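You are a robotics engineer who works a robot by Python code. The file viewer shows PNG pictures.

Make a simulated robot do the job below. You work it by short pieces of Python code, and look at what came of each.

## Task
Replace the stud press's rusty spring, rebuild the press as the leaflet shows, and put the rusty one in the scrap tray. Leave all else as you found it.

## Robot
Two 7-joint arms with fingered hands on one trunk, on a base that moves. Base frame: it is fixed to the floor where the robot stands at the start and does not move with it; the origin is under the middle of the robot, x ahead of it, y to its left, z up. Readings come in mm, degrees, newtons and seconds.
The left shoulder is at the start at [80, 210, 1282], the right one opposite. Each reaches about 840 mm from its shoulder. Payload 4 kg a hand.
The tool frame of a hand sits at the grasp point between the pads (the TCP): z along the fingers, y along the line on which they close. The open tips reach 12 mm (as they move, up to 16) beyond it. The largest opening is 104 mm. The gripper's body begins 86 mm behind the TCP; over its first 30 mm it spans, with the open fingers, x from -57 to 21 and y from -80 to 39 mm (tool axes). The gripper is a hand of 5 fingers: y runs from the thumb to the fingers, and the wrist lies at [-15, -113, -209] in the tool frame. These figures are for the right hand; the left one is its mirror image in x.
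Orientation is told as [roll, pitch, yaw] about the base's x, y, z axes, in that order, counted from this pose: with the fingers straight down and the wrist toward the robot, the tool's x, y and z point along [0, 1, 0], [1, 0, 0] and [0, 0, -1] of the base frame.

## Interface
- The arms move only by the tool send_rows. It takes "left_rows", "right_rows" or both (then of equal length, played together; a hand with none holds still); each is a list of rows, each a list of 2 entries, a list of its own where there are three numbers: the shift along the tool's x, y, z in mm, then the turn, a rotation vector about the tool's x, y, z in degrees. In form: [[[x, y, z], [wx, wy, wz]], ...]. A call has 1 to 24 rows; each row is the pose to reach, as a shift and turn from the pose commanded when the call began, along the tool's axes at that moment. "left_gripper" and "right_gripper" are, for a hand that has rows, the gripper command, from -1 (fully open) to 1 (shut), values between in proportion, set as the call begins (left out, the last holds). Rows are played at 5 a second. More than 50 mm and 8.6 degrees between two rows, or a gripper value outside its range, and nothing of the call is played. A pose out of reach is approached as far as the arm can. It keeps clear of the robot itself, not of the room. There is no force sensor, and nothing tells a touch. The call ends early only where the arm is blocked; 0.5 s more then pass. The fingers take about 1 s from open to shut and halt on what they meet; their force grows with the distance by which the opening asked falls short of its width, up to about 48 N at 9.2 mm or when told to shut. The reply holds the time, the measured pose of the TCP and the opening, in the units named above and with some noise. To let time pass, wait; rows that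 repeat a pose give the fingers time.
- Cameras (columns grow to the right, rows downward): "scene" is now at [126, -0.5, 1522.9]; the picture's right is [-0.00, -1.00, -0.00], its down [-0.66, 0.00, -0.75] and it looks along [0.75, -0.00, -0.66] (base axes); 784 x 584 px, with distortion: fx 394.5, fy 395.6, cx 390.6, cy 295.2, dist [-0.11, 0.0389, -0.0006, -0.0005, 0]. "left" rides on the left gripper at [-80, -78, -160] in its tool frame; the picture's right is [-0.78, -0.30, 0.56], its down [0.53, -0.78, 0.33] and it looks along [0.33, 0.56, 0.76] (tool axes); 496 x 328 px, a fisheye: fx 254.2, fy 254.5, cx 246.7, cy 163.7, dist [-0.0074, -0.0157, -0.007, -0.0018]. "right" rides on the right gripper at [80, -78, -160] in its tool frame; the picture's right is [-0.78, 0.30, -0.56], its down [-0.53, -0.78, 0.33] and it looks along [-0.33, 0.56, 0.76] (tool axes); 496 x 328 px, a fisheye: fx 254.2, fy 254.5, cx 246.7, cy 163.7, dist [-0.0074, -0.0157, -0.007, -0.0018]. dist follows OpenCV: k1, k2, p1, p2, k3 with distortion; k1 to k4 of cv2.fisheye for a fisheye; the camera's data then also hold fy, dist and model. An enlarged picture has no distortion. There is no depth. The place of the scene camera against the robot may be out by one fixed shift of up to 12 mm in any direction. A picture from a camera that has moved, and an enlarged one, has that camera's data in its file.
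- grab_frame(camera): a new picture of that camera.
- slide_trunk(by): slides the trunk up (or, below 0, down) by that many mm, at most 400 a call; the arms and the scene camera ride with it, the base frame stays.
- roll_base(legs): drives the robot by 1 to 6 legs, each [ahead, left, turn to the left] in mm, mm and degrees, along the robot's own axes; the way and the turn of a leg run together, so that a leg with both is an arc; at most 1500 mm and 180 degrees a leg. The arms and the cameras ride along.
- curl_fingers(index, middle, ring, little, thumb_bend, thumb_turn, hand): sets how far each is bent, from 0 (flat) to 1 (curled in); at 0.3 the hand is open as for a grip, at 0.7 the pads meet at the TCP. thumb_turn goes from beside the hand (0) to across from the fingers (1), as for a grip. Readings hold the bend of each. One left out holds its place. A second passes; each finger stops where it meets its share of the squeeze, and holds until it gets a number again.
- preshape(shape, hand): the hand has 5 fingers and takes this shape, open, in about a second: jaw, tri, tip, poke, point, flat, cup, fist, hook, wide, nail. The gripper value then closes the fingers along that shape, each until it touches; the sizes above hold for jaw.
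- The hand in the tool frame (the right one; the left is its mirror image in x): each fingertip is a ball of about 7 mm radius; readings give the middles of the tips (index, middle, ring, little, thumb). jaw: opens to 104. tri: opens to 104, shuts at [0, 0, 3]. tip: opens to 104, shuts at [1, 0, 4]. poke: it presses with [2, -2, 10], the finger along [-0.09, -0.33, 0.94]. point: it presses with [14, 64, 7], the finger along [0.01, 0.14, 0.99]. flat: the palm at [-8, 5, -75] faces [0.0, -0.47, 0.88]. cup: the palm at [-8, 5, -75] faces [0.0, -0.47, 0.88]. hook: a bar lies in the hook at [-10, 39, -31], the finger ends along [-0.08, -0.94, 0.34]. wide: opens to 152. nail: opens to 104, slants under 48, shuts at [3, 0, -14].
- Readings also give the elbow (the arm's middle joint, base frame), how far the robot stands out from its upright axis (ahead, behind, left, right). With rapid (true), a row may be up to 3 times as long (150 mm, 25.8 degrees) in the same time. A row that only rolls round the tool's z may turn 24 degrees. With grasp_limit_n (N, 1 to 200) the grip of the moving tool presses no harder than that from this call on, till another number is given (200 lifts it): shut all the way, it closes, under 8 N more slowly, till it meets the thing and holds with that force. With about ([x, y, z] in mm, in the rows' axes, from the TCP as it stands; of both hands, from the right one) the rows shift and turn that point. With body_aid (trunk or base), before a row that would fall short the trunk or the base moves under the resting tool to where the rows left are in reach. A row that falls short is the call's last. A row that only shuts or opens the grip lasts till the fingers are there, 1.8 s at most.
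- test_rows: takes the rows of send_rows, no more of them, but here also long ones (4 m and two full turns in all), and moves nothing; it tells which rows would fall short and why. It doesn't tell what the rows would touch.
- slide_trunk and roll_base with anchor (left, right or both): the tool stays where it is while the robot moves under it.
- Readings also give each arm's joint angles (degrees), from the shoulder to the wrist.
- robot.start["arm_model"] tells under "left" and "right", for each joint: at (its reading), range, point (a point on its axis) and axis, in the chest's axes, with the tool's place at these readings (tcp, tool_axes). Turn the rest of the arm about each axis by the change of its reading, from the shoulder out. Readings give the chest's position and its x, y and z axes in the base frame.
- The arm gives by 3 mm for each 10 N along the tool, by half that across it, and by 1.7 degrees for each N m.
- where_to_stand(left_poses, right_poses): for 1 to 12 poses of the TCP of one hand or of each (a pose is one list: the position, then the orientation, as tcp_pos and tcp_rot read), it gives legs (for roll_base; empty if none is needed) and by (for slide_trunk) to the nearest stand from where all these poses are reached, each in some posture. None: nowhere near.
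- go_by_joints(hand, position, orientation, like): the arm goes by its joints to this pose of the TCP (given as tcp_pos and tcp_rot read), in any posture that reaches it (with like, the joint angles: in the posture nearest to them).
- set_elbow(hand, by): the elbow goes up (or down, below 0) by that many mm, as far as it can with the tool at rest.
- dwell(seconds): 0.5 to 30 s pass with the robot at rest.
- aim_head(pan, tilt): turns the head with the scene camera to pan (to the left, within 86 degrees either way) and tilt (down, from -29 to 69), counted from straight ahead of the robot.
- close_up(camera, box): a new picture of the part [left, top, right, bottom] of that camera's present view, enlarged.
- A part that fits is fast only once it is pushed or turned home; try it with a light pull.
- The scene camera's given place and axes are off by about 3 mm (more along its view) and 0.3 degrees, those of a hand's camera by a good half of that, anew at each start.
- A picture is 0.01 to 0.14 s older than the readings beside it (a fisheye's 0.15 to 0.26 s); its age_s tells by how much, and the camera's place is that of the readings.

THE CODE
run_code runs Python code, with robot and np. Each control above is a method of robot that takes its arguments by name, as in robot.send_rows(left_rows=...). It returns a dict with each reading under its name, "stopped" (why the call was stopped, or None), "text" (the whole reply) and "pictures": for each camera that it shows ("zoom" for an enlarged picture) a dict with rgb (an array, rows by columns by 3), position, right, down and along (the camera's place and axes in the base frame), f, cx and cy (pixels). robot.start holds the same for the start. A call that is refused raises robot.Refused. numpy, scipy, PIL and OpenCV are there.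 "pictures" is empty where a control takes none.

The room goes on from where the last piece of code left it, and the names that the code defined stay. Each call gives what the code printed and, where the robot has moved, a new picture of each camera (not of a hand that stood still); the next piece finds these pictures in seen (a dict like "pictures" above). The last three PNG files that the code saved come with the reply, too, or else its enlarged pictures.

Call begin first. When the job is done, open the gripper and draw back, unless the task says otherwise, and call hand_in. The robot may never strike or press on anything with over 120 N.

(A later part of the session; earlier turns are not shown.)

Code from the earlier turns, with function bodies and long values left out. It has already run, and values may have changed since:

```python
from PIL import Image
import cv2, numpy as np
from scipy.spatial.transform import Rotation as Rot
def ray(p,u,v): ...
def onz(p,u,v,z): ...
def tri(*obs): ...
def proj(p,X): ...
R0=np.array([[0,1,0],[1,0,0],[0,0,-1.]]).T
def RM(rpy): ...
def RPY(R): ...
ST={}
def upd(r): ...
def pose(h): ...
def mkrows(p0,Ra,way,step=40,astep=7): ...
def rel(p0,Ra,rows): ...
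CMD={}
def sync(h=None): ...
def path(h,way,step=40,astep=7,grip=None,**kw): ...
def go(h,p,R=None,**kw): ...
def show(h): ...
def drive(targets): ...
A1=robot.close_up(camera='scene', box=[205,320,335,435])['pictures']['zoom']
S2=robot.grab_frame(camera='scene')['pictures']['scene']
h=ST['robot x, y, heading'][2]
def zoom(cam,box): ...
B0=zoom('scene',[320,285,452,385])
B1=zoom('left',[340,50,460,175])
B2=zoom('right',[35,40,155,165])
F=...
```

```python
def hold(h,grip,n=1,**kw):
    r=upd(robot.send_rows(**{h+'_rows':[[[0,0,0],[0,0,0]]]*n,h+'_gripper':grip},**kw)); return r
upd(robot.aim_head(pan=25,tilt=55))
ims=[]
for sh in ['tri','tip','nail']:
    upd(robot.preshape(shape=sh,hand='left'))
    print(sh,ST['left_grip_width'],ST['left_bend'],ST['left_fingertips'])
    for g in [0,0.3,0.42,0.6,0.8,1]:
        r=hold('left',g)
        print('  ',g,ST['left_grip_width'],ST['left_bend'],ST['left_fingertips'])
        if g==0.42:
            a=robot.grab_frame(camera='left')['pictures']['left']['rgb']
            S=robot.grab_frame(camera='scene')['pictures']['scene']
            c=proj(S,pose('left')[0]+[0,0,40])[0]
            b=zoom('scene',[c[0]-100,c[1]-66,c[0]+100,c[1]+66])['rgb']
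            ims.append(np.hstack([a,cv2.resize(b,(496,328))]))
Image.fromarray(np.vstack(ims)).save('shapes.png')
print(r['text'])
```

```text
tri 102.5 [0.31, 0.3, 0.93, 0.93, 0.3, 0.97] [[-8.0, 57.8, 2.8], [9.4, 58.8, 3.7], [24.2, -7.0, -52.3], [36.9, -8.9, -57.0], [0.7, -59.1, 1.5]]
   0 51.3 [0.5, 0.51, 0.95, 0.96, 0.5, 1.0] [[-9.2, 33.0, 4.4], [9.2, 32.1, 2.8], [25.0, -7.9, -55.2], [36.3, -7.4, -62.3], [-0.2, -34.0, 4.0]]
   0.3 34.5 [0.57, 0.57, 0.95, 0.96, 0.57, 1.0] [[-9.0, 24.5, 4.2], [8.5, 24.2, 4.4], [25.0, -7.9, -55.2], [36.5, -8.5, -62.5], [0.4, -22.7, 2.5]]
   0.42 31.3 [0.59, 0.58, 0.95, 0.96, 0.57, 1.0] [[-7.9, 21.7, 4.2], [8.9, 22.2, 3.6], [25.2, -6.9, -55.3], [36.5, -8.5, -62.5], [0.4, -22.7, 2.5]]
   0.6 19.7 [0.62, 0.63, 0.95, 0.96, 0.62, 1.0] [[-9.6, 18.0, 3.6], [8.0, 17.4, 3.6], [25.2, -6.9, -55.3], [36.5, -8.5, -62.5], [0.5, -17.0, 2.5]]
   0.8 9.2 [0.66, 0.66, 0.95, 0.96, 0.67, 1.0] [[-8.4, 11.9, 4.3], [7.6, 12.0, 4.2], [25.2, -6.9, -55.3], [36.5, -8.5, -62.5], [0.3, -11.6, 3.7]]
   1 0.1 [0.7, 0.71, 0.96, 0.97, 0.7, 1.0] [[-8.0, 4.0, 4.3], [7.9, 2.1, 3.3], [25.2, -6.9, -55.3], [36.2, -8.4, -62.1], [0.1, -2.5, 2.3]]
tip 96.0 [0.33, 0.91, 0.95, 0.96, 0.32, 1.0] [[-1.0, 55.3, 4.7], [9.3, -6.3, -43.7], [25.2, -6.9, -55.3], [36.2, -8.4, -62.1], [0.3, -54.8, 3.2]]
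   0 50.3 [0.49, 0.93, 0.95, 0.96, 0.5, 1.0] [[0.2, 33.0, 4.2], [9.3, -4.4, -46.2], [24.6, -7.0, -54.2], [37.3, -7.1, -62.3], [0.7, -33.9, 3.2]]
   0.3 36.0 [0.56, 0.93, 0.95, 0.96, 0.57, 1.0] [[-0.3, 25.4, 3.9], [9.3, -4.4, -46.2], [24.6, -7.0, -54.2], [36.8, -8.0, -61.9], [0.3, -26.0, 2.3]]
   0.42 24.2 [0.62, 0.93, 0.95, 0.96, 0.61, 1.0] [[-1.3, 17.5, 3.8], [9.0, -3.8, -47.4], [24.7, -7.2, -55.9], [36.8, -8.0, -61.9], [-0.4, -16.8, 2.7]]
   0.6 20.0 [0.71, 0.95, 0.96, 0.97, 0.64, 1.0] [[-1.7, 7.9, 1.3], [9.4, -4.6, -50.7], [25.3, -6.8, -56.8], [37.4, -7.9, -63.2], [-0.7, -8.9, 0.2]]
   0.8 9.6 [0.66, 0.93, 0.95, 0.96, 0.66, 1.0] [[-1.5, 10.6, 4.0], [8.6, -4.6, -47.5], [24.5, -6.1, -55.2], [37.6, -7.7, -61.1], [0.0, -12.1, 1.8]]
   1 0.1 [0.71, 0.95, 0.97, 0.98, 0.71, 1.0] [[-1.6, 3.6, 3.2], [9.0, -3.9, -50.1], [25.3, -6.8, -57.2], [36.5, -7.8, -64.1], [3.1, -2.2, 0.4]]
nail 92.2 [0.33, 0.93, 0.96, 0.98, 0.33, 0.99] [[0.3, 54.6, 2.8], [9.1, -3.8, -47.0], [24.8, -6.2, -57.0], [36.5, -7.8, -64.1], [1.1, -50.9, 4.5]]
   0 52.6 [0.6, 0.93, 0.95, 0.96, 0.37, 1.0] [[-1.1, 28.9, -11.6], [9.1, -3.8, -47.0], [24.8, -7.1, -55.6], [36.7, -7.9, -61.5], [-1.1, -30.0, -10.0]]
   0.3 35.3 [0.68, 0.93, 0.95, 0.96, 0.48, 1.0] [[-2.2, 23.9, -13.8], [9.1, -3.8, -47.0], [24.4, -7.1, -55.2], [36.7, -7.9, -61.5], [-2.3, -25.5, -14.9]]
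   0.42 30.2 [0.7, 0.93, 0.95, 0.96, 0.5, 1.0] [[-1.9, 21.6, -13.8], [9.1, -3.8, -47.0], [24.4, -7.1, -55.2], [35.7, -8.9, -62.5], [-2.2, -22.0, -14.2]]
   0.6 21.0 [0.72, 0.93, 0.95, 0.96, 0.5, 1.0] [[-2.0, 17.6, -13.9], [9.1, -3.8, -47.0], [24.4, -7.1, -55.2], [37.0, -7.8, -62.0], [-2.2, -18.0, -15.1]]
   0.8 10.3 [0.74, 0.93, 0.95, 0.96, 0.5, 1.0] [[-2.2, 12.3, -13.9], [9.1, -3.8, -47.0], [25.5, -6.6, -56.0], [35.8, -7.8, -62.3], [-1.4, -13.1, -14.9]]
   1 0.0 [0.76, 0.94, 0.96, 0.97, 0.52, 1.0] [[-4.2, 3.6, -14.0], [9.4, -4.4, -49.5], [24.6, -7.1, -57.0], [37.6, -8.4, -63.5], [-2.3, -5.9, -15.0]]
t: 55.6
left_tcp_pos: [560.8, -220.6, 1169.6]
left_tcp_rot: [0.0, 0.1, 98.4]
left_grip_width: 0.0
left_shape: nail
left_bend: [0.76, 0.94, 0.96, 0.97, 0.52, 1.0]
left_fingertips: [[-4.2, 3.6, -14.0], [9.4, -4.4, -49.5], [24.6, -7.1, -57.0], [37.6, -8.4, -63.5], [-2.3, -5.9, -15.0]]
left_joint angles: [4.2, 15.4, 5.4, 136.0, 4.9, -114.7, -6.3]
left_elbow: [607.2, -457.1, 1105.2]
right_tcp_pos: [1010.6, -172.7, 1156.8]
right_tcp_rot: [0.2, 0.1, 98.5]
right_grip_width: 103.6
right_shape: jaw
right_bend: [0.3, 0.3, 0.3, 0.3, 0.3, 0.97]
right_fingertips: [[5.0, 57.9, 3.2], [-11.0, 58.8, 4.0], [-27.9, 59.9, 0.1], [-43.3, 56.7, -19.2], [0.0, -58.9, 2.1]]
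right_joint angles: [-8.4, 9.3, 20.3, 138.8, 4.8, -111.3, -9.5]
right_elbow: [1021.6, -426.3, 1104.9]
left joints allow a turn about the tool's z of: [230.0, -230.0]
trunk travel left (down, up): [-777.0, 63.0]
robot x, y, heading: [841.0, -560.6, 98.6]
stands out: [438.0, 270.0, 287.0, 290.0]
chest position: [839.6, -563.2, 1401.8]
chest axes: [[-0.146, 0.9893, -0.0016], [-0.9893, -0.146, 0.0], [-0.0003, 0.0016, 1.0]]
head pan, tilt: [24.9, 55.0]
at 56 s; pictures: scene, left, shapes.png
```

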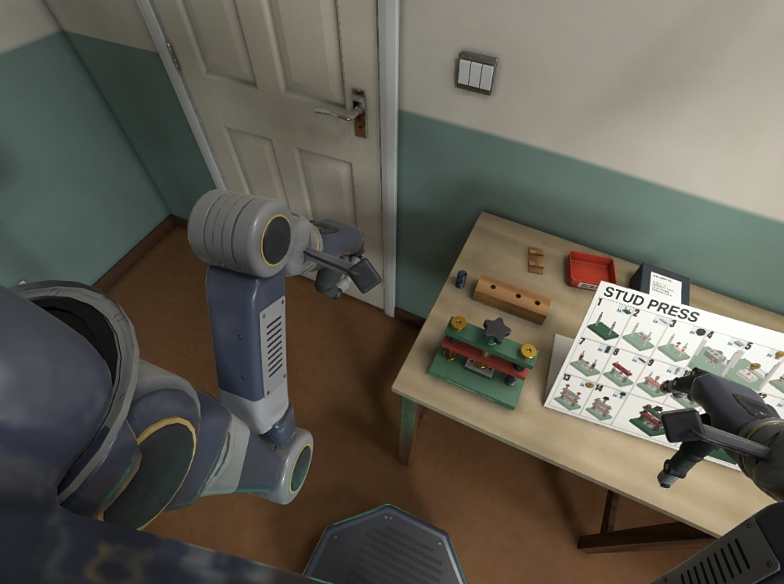

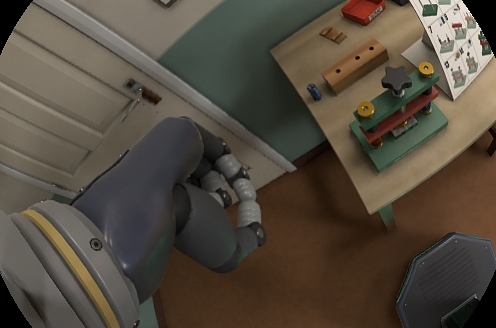

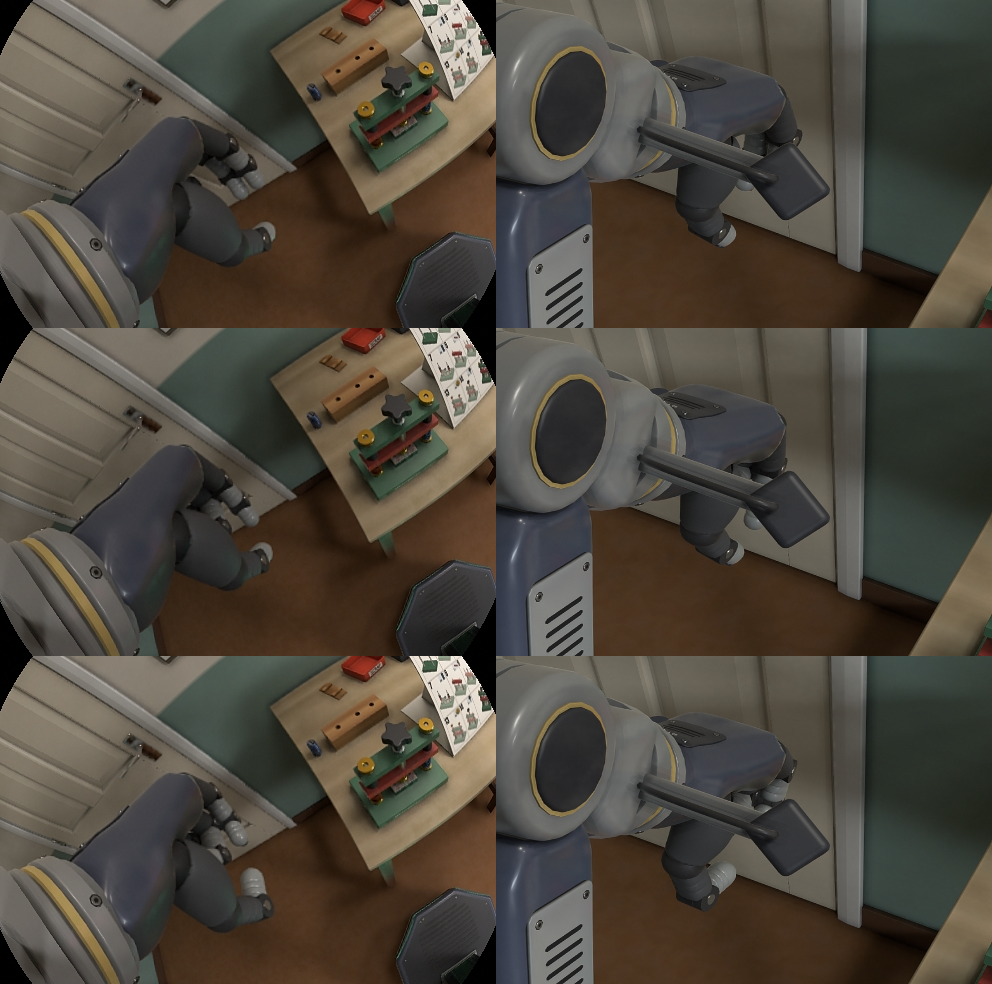

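```python
np.set_printoptions(precision=2, suppress=True)
S3=seen['scene']; L3=seen['left']
print('leaf TL',tri((S2,328,289),(S3,604,282)))
print('leaf BL',tri((S2,336,412),(S3,545,404)))
print('leaf TR', onz(S2,513,280,1080),'BR',onz(S2,508,400,803))
for n,uv in dict(tFL=(392,388),tBL=(483,212),tray=(592,272),rack=(536,261),blockL=(475,298),blockR=(543,323),spr=(460,287)).items(): print(n,onz(S3,*uv,803))
L=[]
for i in range(8):
    r=upd(robot.dwell(seconds=0.5)); L.append(r['left_tcp_pos']+r['left_tcp_rot'])
print(np.array(L)); 
L=[]
for i in range(5):
    p=robot.grab_frame(camera='left')['pictures']['left']; L.append(np.r_[p['position'],p['along']*100])
print(np.array(L))
AM=robot.start['arm_model']
def fk(h,q):
    m=AM[h]; R=np.eye(3); t=np.zeros(3); pts=[]
    for i in range(7):
        a=np.array(m['axis'][i]); a/=np.linalg.norm(a); p=np.array(m['point'][i])
        pts.append(R@p+t)
        Q=Rot.from_rotvec(a*np.radians(q[i]-m['at'][i])).as_matrix()
        t=R@(p-Q@p)+t; R=R@Q
    return R@np.array(m['tcp'])+t, R@np.array(m['tool_axes']).T, np.array(pts)
def chest(): return np.array(ST['chest position']),np.array(ST['chest axes']).T
cp,cR=chest(); print(cR)
p,R,_=fk('left',ST['left_joint angles']); print(cp+cR@p, cp+cR.T@p,ST['left_tcp_pos'])
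```

```text
leaf TL (array([ 883.95,   81.73, 1077.86]), [1.0, 1.0])
leaf BL (array([911.78, -56.51, 817.29]), [4.0, 4.0])
leaf TR [1287.19  167.4  1080.  ] BR [1323.14   39.26  803.  ]
tFL [ 615.32 -193.35  803.  ]
tBL [542.16 417.54 803.  ]
tray [892.72 375.82 803.  ]
rack [747.46 325.04 803.  ]
blockL [660.46 121.36 803.  ]
blockR [835.13 147.15 803.  ]
spr [612.5  130.93 803.  ]
[[ 560.8 -220.6 1169.7    0.     0.1   98.4]
 [ 560.8 -220.6 1169.6    0.     0.1   98.4]
 [ 560.8 -220.6 1169.6    0.     0.1   98.4]
 [ 560.8 -220.6 1169.6    0.     0.1   98.4]
 [ 560.8 -220.6 1169.6    0.     0.1   98.4]
 [ 560.8 -220.6 1169.6    0.     0.1   98.4]
 [ 560.8 -220.6 1169.6    0.     0.1   98.4]
 [ 560.8 -220.6 1169.6    0.     0.1   98.4]]
[[ 651.1  -285.4  1329.7   -41.18   49.91  -76.24]
 [ 651.1  -285.4  1329.7   -41.18   49.92  -76.24]
 [ 651.1  -285.5  1329.7   -41.18   49.92  -76.24]
 [ 651.1  -285.4  1329.7   -41.18   49.92  -76.24]
 [ 651.1  -285.4  1329.7   -41.18   49.91  -76.24]]
[[-0.15 -0.99 -0.  ]
 [ 0.99 -0.15  0.  ]
 [-0.    0.    1.  ]]
[ 562.12 -225.09 1171.06] [1007.91 -967.42 1171.91] [560.8, -220.6, 1169.6]
at 65 s; pictures: scene
```

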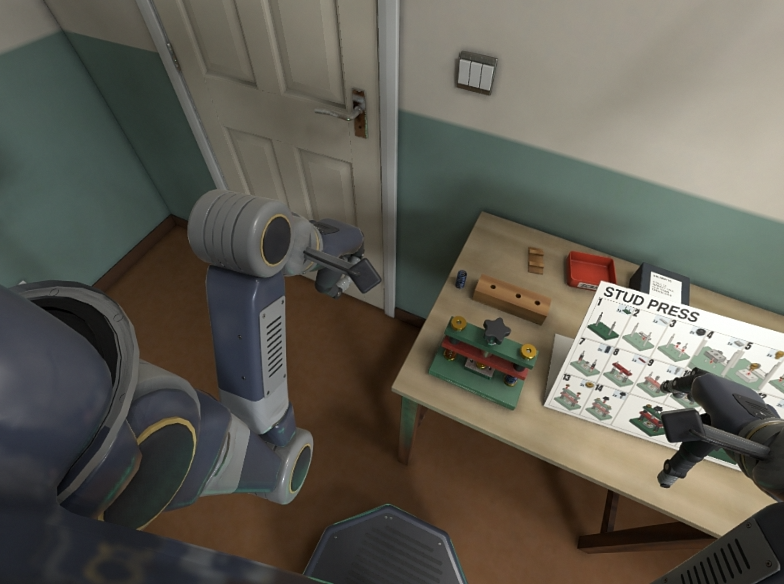

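```python
HD=97.6
def Rw(yaw=0,fwd=0,side=0):
    # yaw rel. to table normal; fwd: fingers tilt forward; side: fingers tilt to the right
    return (Rot.from_euler('z',HD+yaw,degrees=True)*Rot.from_euler('y',-fwd,degrees=True)*Rot.from_euler('x',-side,degrees=True)).as_matrix()@R0
print(Rw(0,20,0)[:,2],Rw(0,0,20)[:,2])
def test(h,way):
    p0,Ra=CMD[h]
    r=robot.test_rows(**{h+'_rows':rel(p0,Ra,mkrows(p0,Ra,way,400,60))}); return r['text']
upd(robot.preshape(shape='tri',hand='left')); hold('left',0.9,3)
upd(robot.preshape(shape='tri',hand='right')); hold('right',0.9,3)
sync()
go('right',[1130,-200,1160],Rw(0)); show('right')
calL=[([760,-150,1100],Rw(0)),([760,-150,1100],Rw(30)),([780,-120,1100],Rw(-35)),([780,-130,1100],Rw(-60,0,10)),([780,-130,1100],Rw(-20,25,0)),([780,-130,1090],Rw(0,20,25)),([740,-110,1090],Rw(0,-10,-20)),([740,-80,1090],Rw(40,15,10))]
print(test('left',calL))
```

```text
[-0.05  0.34 -0.94] [ 0.34  0.05 -0.94]
right pos [1128.8 -201.6 1159.1] rot [-0.2 -0.1 97.4] err [-1.2 -1.6 -0.9] aerr [ 0.13 -0.19 -0.2 ] w 5.3 J [69.7, 12.9, -21.6, 135.7, 34.2, -114.9, -22.8] t 76.3
every row is in reach
left fingertips at the last pose, as now bent (base frame): [[740.0, -68.0, 1090.0], [728.0, -80.0, 1087.0], [732.0, -120.0, 1137.0], [725.0, -131.0, 1141.0], [748.0, -87.0, 1085.0]]
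at 76 s; pictures: scene, right, left
```

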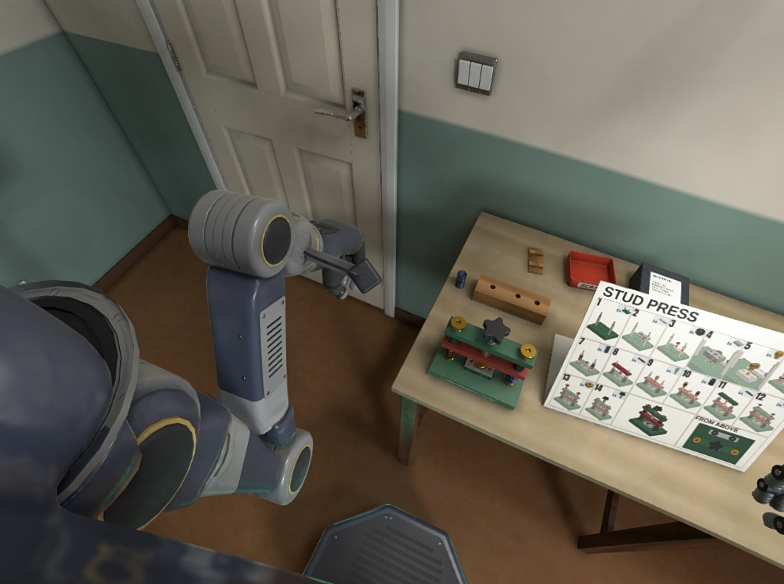

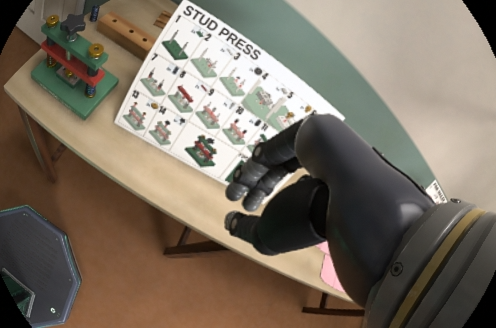

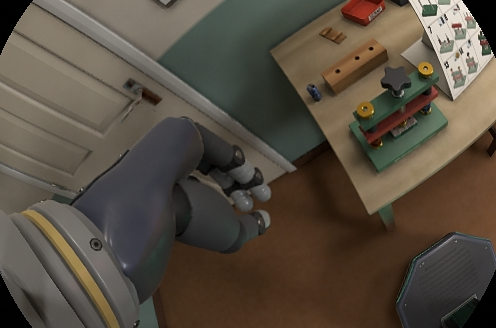

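```python
LAST={}
def frame(cam):
    p=robot.grab_frame(camera=cam)['pictures'][cam]; LAST[cam]=p; return p
def zat(cam,X,half,fr=None,asp=None):
    fr=fr or frame(cam); c=proj(fr,X)[0]; H,W=fr['rgb'].shape[:2]
    hx=half; hy=half*(asp if asp else (H/W if cam=='scene' else 1))
    cx=np.clip(c[0],hx,W-1-hx); cy=np.clip(c[1],hy,H-1-hy)
    p=zoom(cam,[cx-hx,cy-hy,cx+hx,cy+hy]); p['cam']=cam
    return p
def settle(t=0.6): return upd(robot.dwell(seconds=t))
CALL=[]
for p,R in calL:
    go('left',p,R); settle(); show('left')
    fr=frame('left')
    d=dict(fr=fr,tcp=pose('left'),leaf=zat('left',[960,5,910],60,fr),press=zat('left',[760,-53,960],70,fr))
    CALL.append(d)
def grid(ims,n,size=None,name='g.png'):
    ims=[im['rgb'] if isinstance(im,dict) else im for im in ims]
    size=size or (ims[0].shape[1],ims[0].shape[0])
    ims=[cv2.resize(i,size,interpolation=cv2.INTER_AREA) for i in ims]
    while len(ims)%n: ims.append(np.zeros_like(ims[0]))
    Image.fromarray(np.vstack([np.hstack(ims[i:i+n]) for i in range(0,len(ims),n)])).save(name)
grid([d['leaf'] for d in CALL],4,(330,330),'a.png'); grid([d['press'] for d in CALL],4,(330,330),'b.png')
```

```text
left pos [ 760.3 -150.4 1100. ] rot [ 0.2 -0.1 97.6] err [ 0.3 -0.4  0. ] aerr [0.07 0.21 0.  ] w 3.6 J [-23.7, 16.3, -16.2, 112.6, -18.5, -97.9, 31.9] t 79.1
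left pos [ 762.5 -150.5 1101.4] rot [  0.   -0.1 127.6] err [ 2.5 -0.5  1.4] aerr [ 0.08  0.06 -0.  ] w 3.6 J [-32.0, 23.5, -16.4, 103.2, -32.3, -112.6, 60.6] t 81.1
left pos [ 780.3 -121.9 1100.7] rot [-0.2 -0.2 62.5] err [ 0.3 -1.9  0.7] aerr [ 0.09 -0.27 -0.1 ] w 3.6 J [-15.0, 20.6, -12.9, 106.7, 9.1, -89.7, -4.3] t 84.7
left pos [ 780.8 -131.3 1101. ] rot [-10.1  -0.1  37.5] err [ 0.8 -1.3  1. ] aerr [-0.02 -0.14 -0.1 ] w 3.6 J [-8.2, 26.5, -8.3, 96.8, 35.4, -97.6, -28.1] t 86.7
left pos [ 780.7 -130.8 1100.4] rot [  0.  -24.9  77.6] err [ 0.7 -0.8  0.4] aerr [-0.1   0.02  0.  ] w 3.6 J [-18.9, -4.5, -16.2, 117.7, -16.7, -53.0, 15.9] t 89.4
left pos [ 780.1 -131.  1091.4] rot [-24.8 -19.9  97.3] err [ 0.1 -1.   1.4] aerr [-0.12  0.17 -0.23] w 3.6 J [-14.8, -7.8, -13.9, 116.7, -7.6, -47.6, 32.6] t 91.2
left pos [ 741.  -110.8 1090.9] rot [20.   9.9 97.6] err [ 1.  -0.8  0.9] aerr [0.1  0.01 0.  ] w 3.6 J [-22.8, 32.4, -20.6, 90.7, -21.0, -108.8, 23.4] t 93.7
left pos [ 741.8  -80.8 1090.6] rot [-10.2 -15.  137.7] err [ 1.8 -0.8  0.6] aerr [ 0.14 -0.13  0.05] w 3.6 J [-28.2, 21.7, -20.3, 94.1, -44.1, -96.7, 76.9] t 96.2
at 96 s; pictures: scene, left, a.png, b.png
```

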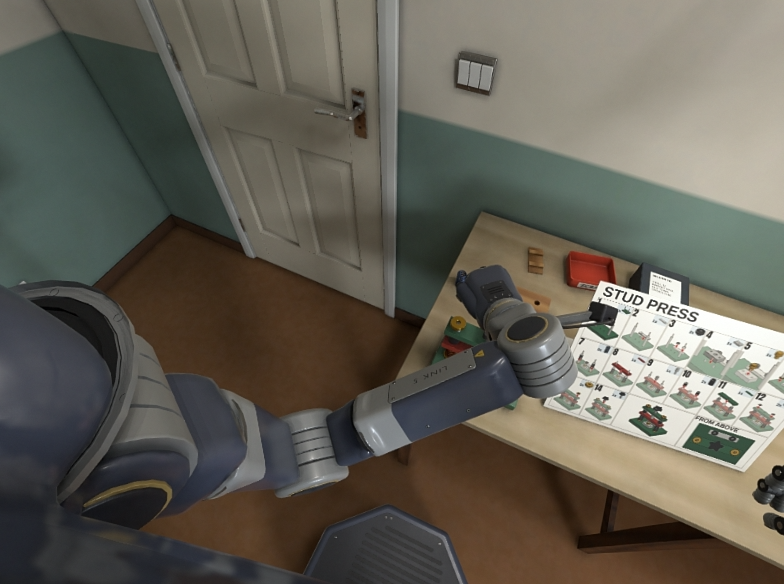

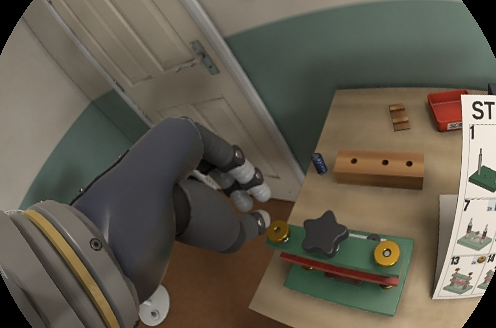

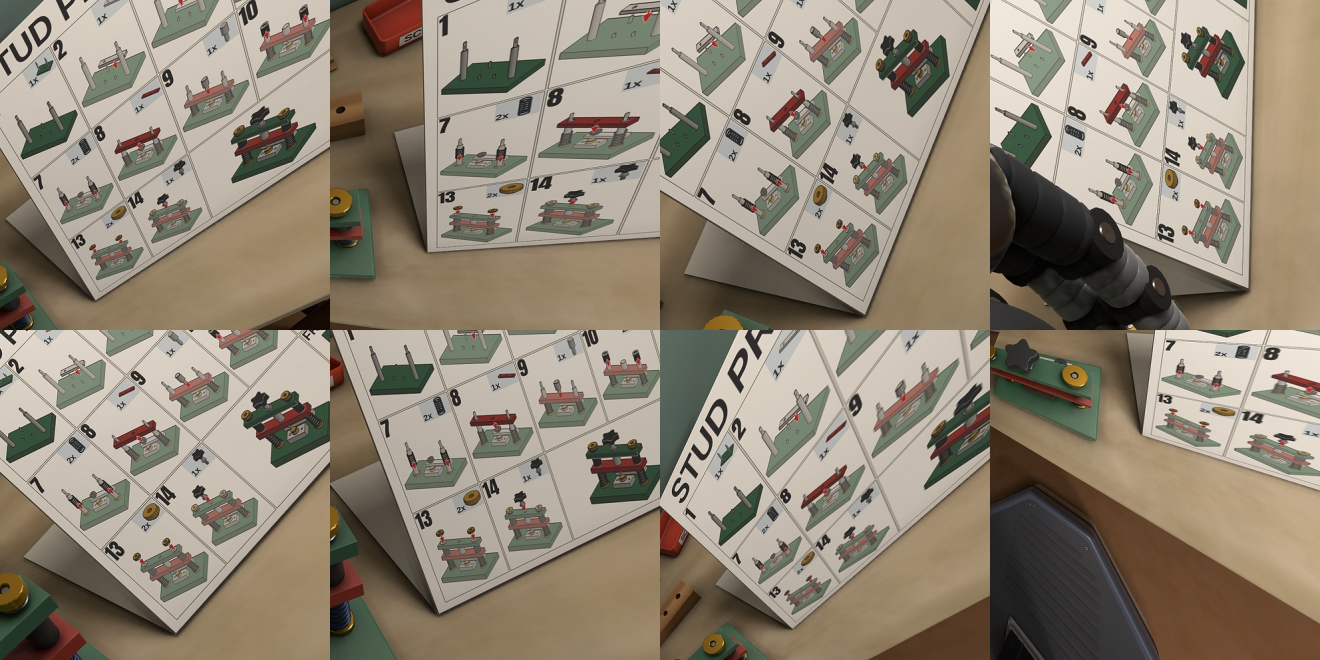

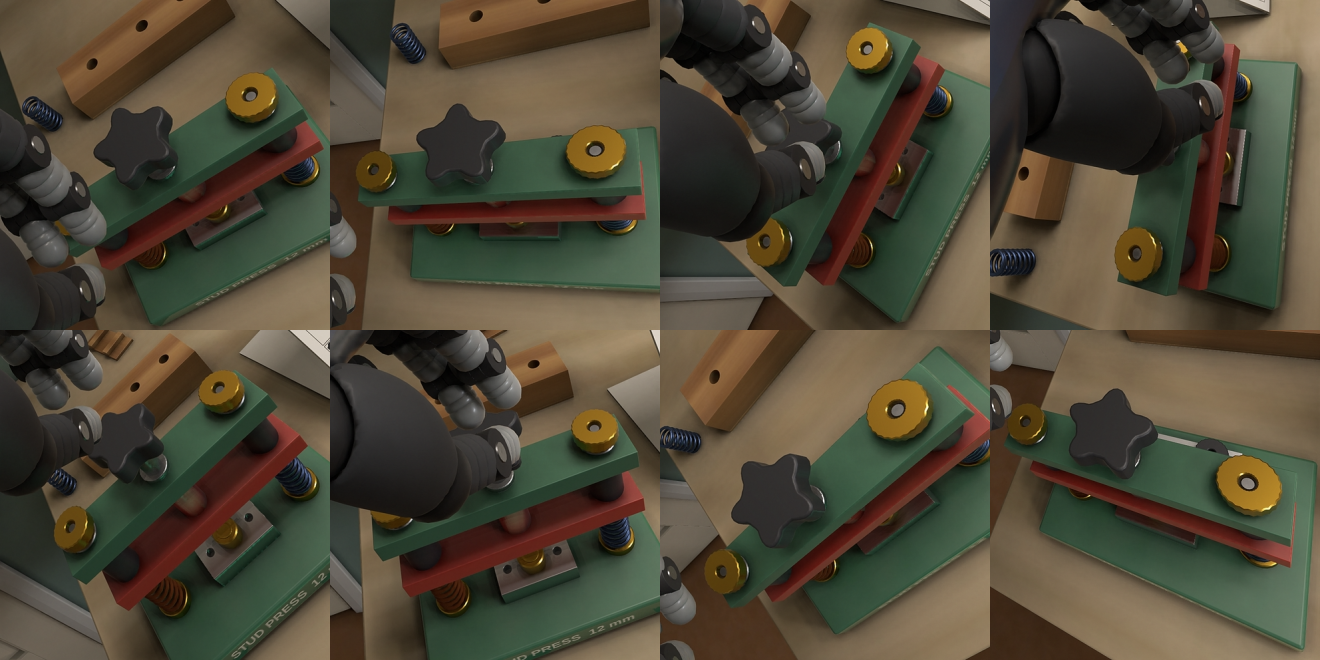

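```python
from scipy.optimize import least_squares
def plane_img(p,O,U,V,w,h,res):
    uu,vv=np.meshgrid(np.arange(w)*res,np.arange(h)*res)
    X=O+uu.reshape(-1,1)*U+vv.reshape(-1,1)*V
    q=proj(p,X).astype(np.float32).reshape(h,w,2)
    im=cv2.remap(p['rgb'],q[...,0],q[...,1],cv2.INTER_CUBIC)
    H,W=p['rgb'].shape[:2]
    return im,(q[...,0]>2)&(q[...,0]<W-3)&(q[...,1]>2)&(q[...,1]<H-3)
up=np.array([-28,139,266.]);up/=np.linalg.norm(up); LU=np.cross(up,[0,0,1.]);LU/=np.linalg.norm(LU)
LO=np.array([912,-57,812.])+up*260-LU*10; LV=-up; LRES=0.35; LW,LH=700,770
def prep(im):
    g=cv2.cvtColor(im,cv2.COLOR_RGB2GRAY).astype(np.float32)
    g=cv2.GaussianBlur(g,(0,0),1.2); m=cv2.GaussianBlur(g,(0,0),25)
    return np.clip(g/(m+5)*170,0,255).astype(np.uint8)
refim,refm=plane_img(CALL[0]['leaf'],LO,LU,LV,LW,LH,LRES); refg=prep(refim)
mk=cv2.erode(refm.astype(np.uint8),np.ones((41,41),np.uint8)); mk[:,:60]=0; mk[-45:]=0
FP=cv2.goodFeaturesToTrack(refg,150,0.08,20,mask=mk,blockSize=9)[:,0]
sift=cv2.SIFT_create(); k0,d0=sift.detectAndCompute(refg,mk)
def track(p):
    im,m=plane_img(p,LO,LU,LV,LW,LH,LRES); g=prep(im)
    k,d=sift.detectAndCompute(g,m.astype(np.uint8))
    ms=[a for a,b in cv2.BFMatcher().knnMatch(d0,d,k=2) if a.distance<0.75*b.distance and np.hypot(*(np.array(k0[a.queryIdx].pt)-k[a.trainIdx].pt))<60]
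    if len(ms)<10: return {}
    Hm,inl=cv2.findHomography(np.float32([k0[a.queryIdx].pt for a in ms]),np.float32([k[a.trainIdx].pt for a in ms]),cv2.RANSAC,2.0)
    gw=cv2.warpPerspective(g,Hm,(LW,LH),flags=cv2.INTER_LINEAR|cv2.WARP_INVERSE_MAP)
    mw=cv2.erode(cv2.warpPerspective(m.astype(np.uint8),Hm,(LW,LH),flags=cv2.INTER_NEAREST|cv2.WARP_INVERSE_MAP),np.ones((31,31),np.uint8))
    q,st,er=cv2.calcOpticalFlowPyrLK(refg,gw,FP.reshape(-1,1,2),None,winSize=(27,27),maxLevel=1)
    out={}
    for i in range(len(FP)):
        if st[i] and er[i]<14 and np.linalg.norm(q[i,0]-FP[i])<1.5 and mw[int(FP[i,1]),int(FP[i,0])]:
            z=cv2.perspectiveTransform(q[i:i+1],Hm)[0,0]
            X=LO+z[0]*LRES*LU+z[1]*LRES*LV
            d=X-p['position']; out[i]=d/np.linalg.norm(d)
    return out
for d in CALL: d['tr']=track(d['leaf']); print(len(d['tr']))
def camR(p): return np.array([p['right'],p['down'],p['along']]).T
def ba(views,prior=True):
    # views: (cam, pic, tracks); unknown: per camera 6 (camera frame), leaflet homography-like plane pose
    cams=sorted({v[0] for v in views})
    def res(x,det=False):
        O=LO+x[0:3]; U=LU+x[3:6]*1e-3; V=LV+x[6:9]*1e-3; pr=x[9:11]*1e-6
        a,b=FP[:,0]*LRES,FP[:,1]*LRES
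        X=O+(a[:,None]*U+b[:,None]*V)/(1+pr[0]*a+pr[1]*b)[:,None]
        out=[]
        for cam,p,tr in views:
            c=x[11+6*cams.index(cam):][:6]; Rc=camR(p)
            o=p['position']+Rc@c[:3]; Q=Rot.from_rotvec(Rc@np.radians(c[3:])).as_matrix()
            ids=list(tr); D=np.array([tr[i] for i in ids])@Q.T
            w=X[ids]-o; e=w-(w*D).sum(1)[:,None]*D
            out.append(e if det else e.ravel()/np.sqrt(len(ids))/0.2)
        if det: return out
        for j in range(len(cams)):
            c=x[11+6*j:][:6]; out.append(c[:3]/(2 if cams[j]!='scene' else 8)); out.append(c[3:]/0.3)
        return np.concatenate(out)
    s=least_squares(res,np.zeros(11+6*len(cams)))
    cov=np.linalg.pinv(s.jac.T@s.jac)
    for j,c in enumerate(cams): print(c,s.x[11+6*j:][:6],'+-',np.sqrt(np.diag(cov))[11+6*j:][:6])
    for v,e in zip(views,res(s.x,True)): print(v[0],len(e),'mean',e.mean(0),'rms',np.sqrt((e**2).sum(1).mean()).round(2))
    return {c:s.x[11+6*j:][:6] for j,c in enumerate(cams)}
CC=ba([('left',d['leaf'],d['tr']) for d in CALL if len(d['tr'])>5])
```

```text
150
85
126
126
138
136
124
56
left [-4.55  1.83 -2.96 -0.04  0.25  0.38] +- [0.47 0.69 0.66 0.07 0.07 0.07]
left 150 mean [-0.71  0.07 -0.26] rms 0.78
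left 85 mean [ 0.5  -0.07  0.12] rms 0.54
left 126 mean [-0.08  0.75  0.47] rms 0.92
left 126 mean [ 0.26 -0.94 -0.39] rms 1.09
left 138 mean [-0.45  0.33  0.08] rms 0.62
left 136 mean [-0.14 -0.19 -0.25] rms 0.39
left 124 mean [ 0.66 -0.08  0.18] rms 0.75
left 56 mean [-0.05  0.13  0.04] rms 0.23
at 96 s; pictures: none, as the robot has not moved
```

```python
for d in CALL:
    p,R=d['tcp']; c=d['leaf']
    print(R.T@(c['position']-p), R.T@c['along']*100, R.T@c['right']*100, c['f'],c['cx'],c['cy'], np.linalg.norm(c['position']-d['fr']['position']))
def corr(p,cam=None,CCx=None):
    c=(CCx or CC).get(cam or p['cam'])
    if c is None: return p
    Rc=camR(p); Q=Rot.from_rotvec(Rc@np.radians(c[3:])).as_matrix()
    q=dict(p); q['position']=p['position']+Rc@c[:3]
    for k in('right','down','along'): q[k]=Q@p[k]
    return q
def top(p,C,z,half=30,res=0.15):
    # view from above in table axes (u right, v up), plane z
    n=int(2*half/res); O=np.array([C[0],C[1],z])-TU*half+TV*half
    return plane_img(p,O,TU,-TV,n,n,res)[0]
TU=np.array([np.cos(np.radians(HD-90)),np.sin(np.radians(HD-90)),0]); TV=np.array([-TU[1],TU[0],0])
def cross(im,rad=None,res=0.15):
    im=im.copy(); n=im.shape[0]//2
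    cv2.line(im,(n,0),(n,2*n),(255,0,0),1); cv2.line(im,(0,n),(2*n,n),(255,0,0),1)
    for r in (rad or []): cv2.circle(im,(n,n),int(round(r/res)),(0,255,255),1)
    return im
grid([cross(top(corr(d['press']),(828.5,-43),968,22),[15]) for d in CALL]+[cross(top(corr(d['press']),(691,-61.5),968,22),[15]) for d in CALL],4,None,'a.png')
```

```text
[ -79.84  -78.45 -159.52] [33.3  55.83 75.97] [-77.51 -29.66  55.78] 482.9 -187.5 478.3 0.0
[ -78.12  -75.79 -158.03] [33.57 55.68 75.98] [-77.55 -29.45  55.85] 405.4 -225.9 329.4 0.0
[ -79.3   -77.73 -159.9 ] [33.2  55.41 76.33] [-77.59 -29.98  55.51] 831.4 -51.8 498.4 0.0
[ -80.12  -77.81 -159.76] [33.71 55.39 76.12] [-77.67 -29.33  55.73] 980.5 206.4 384.7 0.0
[ -80.19  -79.35 -159.98] [33.39 55.73 76.02] [-77.64 -29.48  55.71] 661.7 -218.0 292.6 0.0
[ -79.49  -78.7  -159.02] [33.52 55.69 75.99] [-77.67 -29.31  55.74] 709.5 -188.1 150.4 0.0
[ -78.83  -78.18 -157.95] [33.4  55.63 76.09] [-77.53 -29.7   55.75] 253.5 -47.8 543.4 0.0
[ -79.44  -76.87 -158.42] [33.47 55.65 76.04] [-77.48 -29.67  55.82] 247.3 -34.6 -34.6 0.0
at 96 s; pictures: a.png
```

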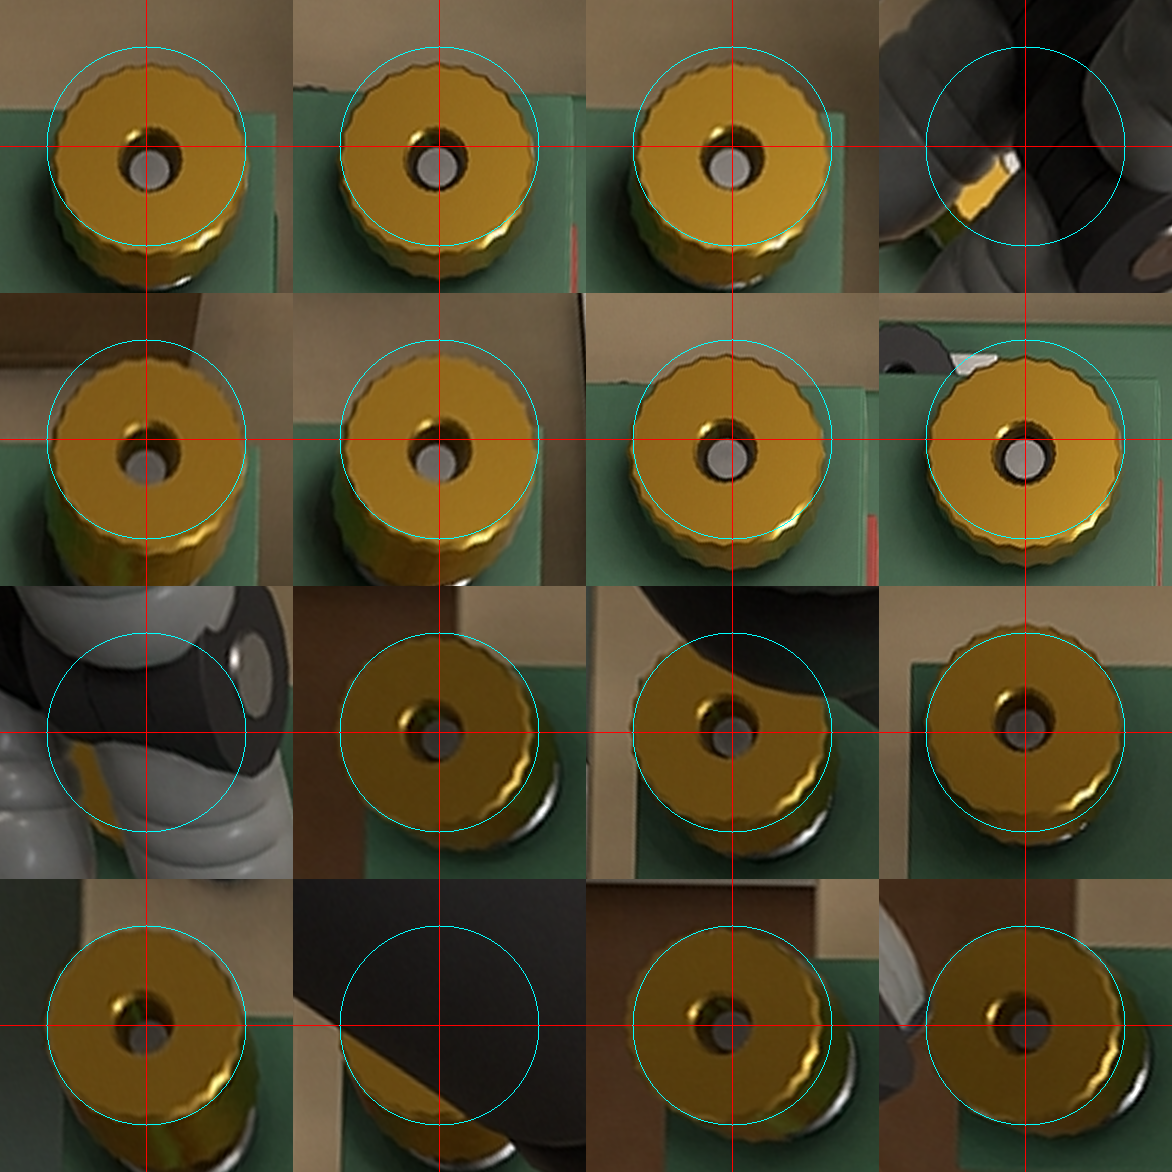

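```python
rel_=[]
for d,(p,R) in zip(CALL,calL):
    c=d['leaf']; d['cmd']=(np.array(p,float),R)
    print(R.T@(c['position']-p), R.T@c['along']*100, R.T@c['right']*100)
    rel_.append(R.T@camR(c))
RCL=Rot.from_matrix(np.array(rel_)).mean().as_matrix(); PCL=np.array([-80,-78,-160.])
def repose(d,key,src):
    p,R=d[src]; c=dict(d[key]); Rc=R@RCL
    Q=Rc@camR(c).T
    c['position']=p+R@PCL; c['right'],c['down'],c['along']=Rc.T
    return c,{i:Q@v for i,v in d['tr'].items()}
for src in('cmd','tcp'):
    print(src); ba([('left',*repose(d,'leaf',src)) for d in CALL])
```

```text
[ -80.64  -79.16 -159.1 ] [33.56 55.96 75.76] [-77.32 -29.57  56.1 ]
[ -79.79  -77.98 -159.3 ] [33.57 55.81 75.88] [-77.55 -29.35  55.9 ]
[ -79.75  -79.97 -160.6 ] [32.83 55.73 76.25] [-77.73 -29.92  55.34]
[ -81.35  -78.35 -160.51] [33.47 55.57 76.1 ] [-77.71 -29.41  55.64]
[ -81.05  -79.47 -160.75] [33.39 55.6  76.12] [-77.64 -29.58  55.65]
[ -80.14  -78.88 -160.69] [33.44 55.54 76.14] [-77.47 -29.8   55.76]
[ -79.46  -79.46 -158.81] [33.43 55.74 76.  ] [-77.55 -29.56  55.79]
[ -79.89  -78.43 -159.58] [33.33 55.62 76.13] [-77.7  -29.52  55.59]
cmd
left [-1.43 -2.43 -5.38 -0.4  -0.35  0.19] +- [0.47 0.69 0.66 0.07 0.07 0.07]
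left 150 mean [-0.78  0.26 -0.23] rms 0.92
left 85 mean [0.29 0.43 0.3 ] rms 0.63
left 126 mean [ 1.01 -0.27  0.32] rms 1.19
left 126 mean [ 0.07 -0.17 -0.06] rms 0.33
left 138 mean [-0.49  0.36  0.03] rms 0.63
left 136 mean [-0.19 -0.29 -0.44] rms 0.65
left 124 mean [-0.29 -0.16 -0.1 ] rms 0.6
left 56 mean [ 0.46 -0.08  0.06] rms 0.55
tcp
left [-0.82  1.8  -5.48  0.01 -0.29 -0.1 ] +- [0.47 0.69 0.67 0.07 0.07 0.07]
left 150 mean [ 1.03 -0.21  0.26] rms 1.1
left 85 mean [-0.71  0.11 -0.11] rms 0.77
left 126 mean [ 0.26 -0.1  -0.05] rms 0.38
left 126 mean [-0.57  0.35 -0.2 ] rms 0.75
left 138 mean [0.12 0.2  0.21] rms 0.41
left 136 mean [-0.02  0.02 -0.07] rms 0.27
left 124 mean [-0.03 -0.14 -0.11] rms 0.31
left 56 mean [-0.01 -0.14 -0.04] rms 0.28
at 96 s; pictures: none, as the robot has not moved
```

```python
def camtool(c):
    R=camR(c)@RCL.T; return c['position']-R@PCL,R
def avgpose(L,w=None):
    w=np.ones(len(L)) if w is None else np.array(w,float)
    return sum(a*l[0] for a,l in zip(w,L))/w.sum(), Rot.from_matrix(np.array([l[1] for l in L])).mean(w).as_matrix()
for d in CALL:
    d['cam']=(d['leaf']['position']-d['cmd'][1]@PCL, camR(d['leaf'])@RCL.T)
    print('tcp-cmd',d['tcp'][0]-d['cmd'][0],np.degrees(Rot.from_matrix(d['tcp'][1]@d['cmd'][1].T).as_rotvec()),' cam-cmd',d['cam'][0]-d['cmd'][0],np.degrees(Rot.from_matrix(d['cam'][1]@d['cmd'][1].T).as_rotvec()))
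for w in ([1,1,1],[0,1,1],[1,1,0],[1,0,1]):
    for d in CALL: d['avg']=avgpose([d['cmd'],d['tcp'],d['cam']],w)
    print(w); ba([('left',*repose(d,'leaf','avg')) for d in CALL])
```

```text
tcp-cmd [ 0.3 -0.4  0. ] [0.07 0.21 0.  ]  cam-cmd [ 0.79 -1.07 -0.9 ] [ 0.13  0.24 -0.1 ]
tcp-cmd [ 2.5 -0.5  1.4] [ 0.08  0.06 -0.  ]  cam-cmd [-0.17 -0.11 -0.7 ] [0.05 0.14 0.08]
tcp-cmd [ 0.3 -1.9  0.7] [ 0.09 -0.27 -0.1 ]  cam-cmd [-1.13 -1.63  0.6 ] [-0.17 -0.2  -0.2 ]
tcp-cmd [ 0.8 -1.3  1. ] [-0.02 -0.14 -0.1 ]  cam-cmd [ 0.48 -1.2   0.74] [-0.07  0.01  0.15]
tcp-cmd [ 0.7 -0.8  0.4] [-0.1   0.02  0.  ]  cam-cmd [ 0.67 -1.84  0.05] [-0.06 -0.03  0.03]
tcp-cmd [ 0.1 -1.   1.4] [-0.12  0.17 -0.23]  cam-cmd [-0.03 -1.07  0.34] [-0.13  0.1  -0.07]
tcp-cmd [ 1.  -0.8  0.9] [0.1  0.01 0.  ]  cam-cmd [-0.69 -1.71 -0.67] [ 0.02  0.04 -0.01]
tcp-cmd [ 1.8 -0.8  0.6] [ 0.14 -0.13  0.05]  cam-cmd [ 0.2  -0.23 -0.53] [ 0.05 -0.09  0.04]
[1, 1, 1]
left [-2.36 -0.04 -5.11 -0.17 -0.14  0.13] +- [0.47 0.69 0.66 0.07 0.07 0.07]
left 150 mean [-0.25  0.2  -0.01] rms 0.36
left 85 mean [0.06 0.09 0.08] rms 0.16
left 126 mean [ 0.62 -0.02  0.24] rms 0.69
left 126 mean [-0.13 -0.19 -0.22] rms 0.34
left 138 mean [-0.36  0.32  0.06] rms 0.5
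left 136 mean [-0.11 -0.19 -0.29] rms 0.4
left 124 mean [ 0.06 -0.13 -0.02] rms 0.24
left 56 mean [ 0.17 -0.    0.04] rms 0.19
[0, 1, 1]
left [-2.83  1.19 -4.93 -0.05 -0.04  0.1 ] +- [0.47 0.69 0.66 0.07 0.07 0.07]
left 150 mean [0.02 0.17 0.1 ] rms 0.26
left 85 mean [-0.06 -0.07 -0.02] rms 0.19
left 126 mean [0.42 0.11 0.2 ] rms 0.5
left 126 mean [-0.23 -0.21 -0.3 ] rms 0.45
left 138 mean [-0.29  0.31  0.08] rms 0.44
left 136 mean [-0.07 -0.13 -0.22] rms 0.28
left 124 mean [ 0.24 -0.12  0.01] rms 0.28
left 56 mean [0.02 0.03 0.02] rms 0.08
[1, 1, 0]
left [-1.14 -0.35 -5.48 -0.2  -0.32  0.04] +- [0.47 0.69 0.66 0.07 0.07 0.07]
left 150 mean [0.12 0.02 0.01] rms 0.22
left 85 mean [-0.21  0.26  0.09] rms 0.36
left 126 mean [ 0.64 -0.18  0.14] rms 0.7
left 126 mean [-0.25  0.1  -0.12] rms 0.31
left 138 mean [-0.18  0.27  0.11] rms 0.39
left 136 mean [-0.11 -0.14 -0.26] rms 0.38
left 124 mean [-0.16 -0.14 -0.1 ] rms 0.35
left 56 mean [ 0.22 -0.1   0.01] rms 0.26
[1, 0, 1]
left [-3.11 -0.93 -4.87 -0.25 -0.07  0.24] +- [0.47 0.69 0.66 0.07 0.07 0.07]
left 150 mean [-0.88  0.42 -0.15] rms 1.02
left 85 mean [0.44 0.09 0.18] rms 0.51
left 126 mean [0.8  0.02 0.38] rms 0.94
left 126 mean [ 0.09 -0.47 -0.23] rms 0.6
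left 138 mean [-0.6   0.39 -0.  ] rms 0.74
left 136 mean [-0.15 -0.28 -0.4 ] rms 0.56
left 124 mean [ 0.11 -0.12  0.02] rms 0.36
left 56 mean [0.26 0.05 0.08] rms 0.35
at 96 s; pictures: none, as the robot has not moved
```

```python
go('left',[600,-200,1120],Rw(0)); show('left')
calR=[([1060,-200,1060],Rw(0)),([1030,-200,1040],Rw(35)),([1030,-180,1040],Rw(55,0,-10)),([1020,-200,1040],Rw(-20,0,0)),([1020,-200,1000],Rw(20,30,0)),([1020,-200,1000],Rw(0,20,-25)),([1040,-180,1040],Rw(10,-5,20)),([1000,-230,950],Rw(10,45,0))]
t=test('right',calR); print(t)
CALR=[]
if t.startswith('every'):
    upd(robot.aim_head(pan=0,tilt=55))
    for p,R in calR:
        go('right',p,R); settle(); show('right')
        fr=frame('right')
        d=dict(fr=fr,tcp=pose('right'),cmd=CMD['right'],leaf=zat('right',[970,5,910],55,fr),press=zat('right',[760,-53,920],60,fr))
        d['tr']=track(d['leaf']); print(len(d['tr']))
        CALR.append(d)
    grid([d['leaf'] for d in CALR],4,(330,330),'a.png'); grid([d['press'] for d in CALR],4,(330,330),'b.png')
```

```text
left pos [ 599.7 -200.8 1120.1] rot [ 0.  -0.3 97.4] err [-0.3 -0.8  0.1] aerr [ 0.3   0.04 -0.2 ] w 3.6 J [-0.3, 4.3, -2.2, 131.2, -0.8, -98.3, 1.2] t 98.1
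right hand would fall short: row 9 (row 9: the arm would meet the robot's body; short by 104.0 mm and 50.0 degrees; another posture of the arm reaches the last pose; with body_aid the robot looks for a place from which the rows are in reach)
right fingertips at the last pose, as now bent (base frame): [[988.0, -224.0, 954.0], [1005.0, -220.0, 953.0], [1037.0, -265.0, 983.0], [1049.0, -267.0, 988.0], [1002.0, -236.0, 940.0]]
at 98 s; pictures: scene, left
```

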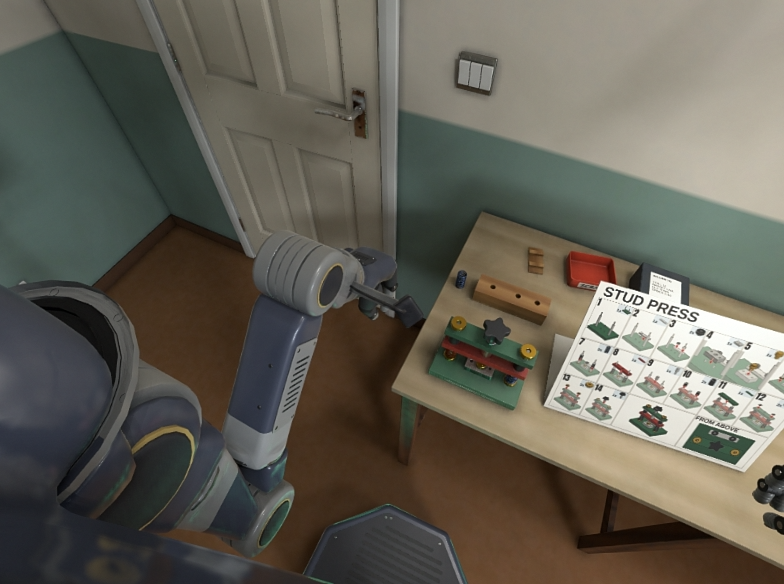

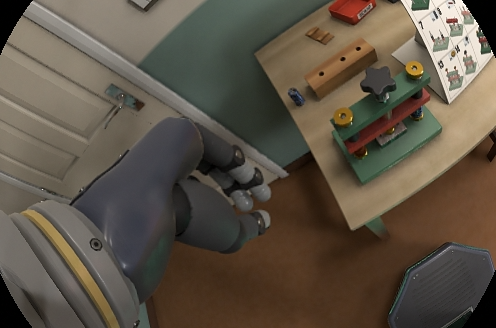

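```python
calR=[([1060,-160,1060],Rw(0)),([1030,-160,1040],Rw(35)),([1030,-160,1040],Rw(55,0,-10)),([1020,-130,1040],Rw(-15,0,0)),([1020,-130,1040],Rw(20,25,0)),([1020,-130,1040],Rw(10,15,-25)),([1020,-130,1040],Rw(10,-5,20)),([1000,-130,1000],Rw(30,35,0))]
t=test('right',calR); print(t)
CALR=[]
if t.startswith('every'):
    upd(robot.aim_head(pan=0,tilt=55))
    for p,R in calR:
        go('right',p,R); settle(); show('right')
        fr=frame('right')
        d=dict(fr=fr,tcp=pose('right'),cmd=CMD['right'],leaf=zat('right',[970,5,910],55,fr),press=zat('right',[760,-53,920],60,fr))
        d['tr']=track(d['leaf']); print(len(d['tr']))
        CALR.append(d)
    grid([d['leaf'] for d in CALR],4,(330,330),'a.png'); grid([d['press'] for d in CALR],4,(330,330),'b.png')
```

```text
every row is in reach
right fingertips at the last pose, as now bent (base frame): [[986.0, -128.0, 1002.0], [1000.0, -119.0, 1001.0], [1042.0, -146.0, 1041.0], [1054.0, -143.0, 1046.0], [1004.0, -137.0, 991.0]]
right pos [1059.9 -161.3 1060. ] rot [-0.3 -0.1 97.3] err [-0.1 -1.3  0. ] aerr [ 0.14 -0.28 -0.3 ] w 5.3 J [59.0, -10.8, -30.9, 127.4, 11.5, -84.9, -26.9] t 101.3
76
right pos [1030.4 -160.9 1040.1] rot [  0.    0.2 132.4] err [ 0.4 -0.9  0.1] aerr [-0.15 -0.14 -0.2 ] w 5.3 J [57.1, -2.3, -27.6, 117.4, 31.7, -95.8, -54.8] t 103.3
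15
right pos [1029.3 -161.8 1040.7] rot [ 10.    0.  152.6] err [-0.7 -1.8  0.7] aerr [ 0. -0. -0.] w 5.3 J [58.1, 13.4, -31.2, 102.3, 48.4, -109.2, -59.9] t 105.3
0
right pos [1018.3 -130.2 1039.7] rot [ 0.1 -0.2 82.8] err [-1.7 -0.2 -0.3] aerr [0.21 0.07 0.2 ] w 5.3 J [48.5, -9.8, -40.2, 121.8, -9.3, -76.9, 3.8] t 108.5
71
right pos [1021.1 -132.5 1039.3] rot [ -0.3 -25.  117.7] err [ 1.1 -2.5 -0.7] aerr [ 0.13 -0.24 -0.03] w 5.3 J [50.3, -18.9, -10.0, 115.9, 52.5, -68.1, -68.5] t 111.0
49
right pos [1021.3 -132.2 1038.9] rot [ 24.6 -14.7 107.3] err [ 1.3 -2.2 -1.1] aerr [-0.17 -0.46 -0.4 ] w 5.3 J [51.1, -5.8, -9.6, 108.0, 53.1, -84.0, -42.2] t 112.8
16
right pos [1020.5 -132.6 1039.2] rot [-20.    5.  107.4] err [ 0.5 -2.6 -0.8] aerr [-0.  -0.  -0.2] w 5.3 J [29.5, -5.8, -30.4, 120.3, -13.8, -79.8, -18.6] t 115.4
69
right pos [1000.9 -132.   998.6] rot [ -0.1 -34.8 127.3] err [ 0.9 -2.  -1.4] aerr [-0.11 -0.19 -0.36] w 5.3 J [40.5, -17.2, 0.8, 100.5, 73.5, -69.2, -90.5] t 118.0
26
at 118 s; pictures: scene, right, a.png, b.png
```

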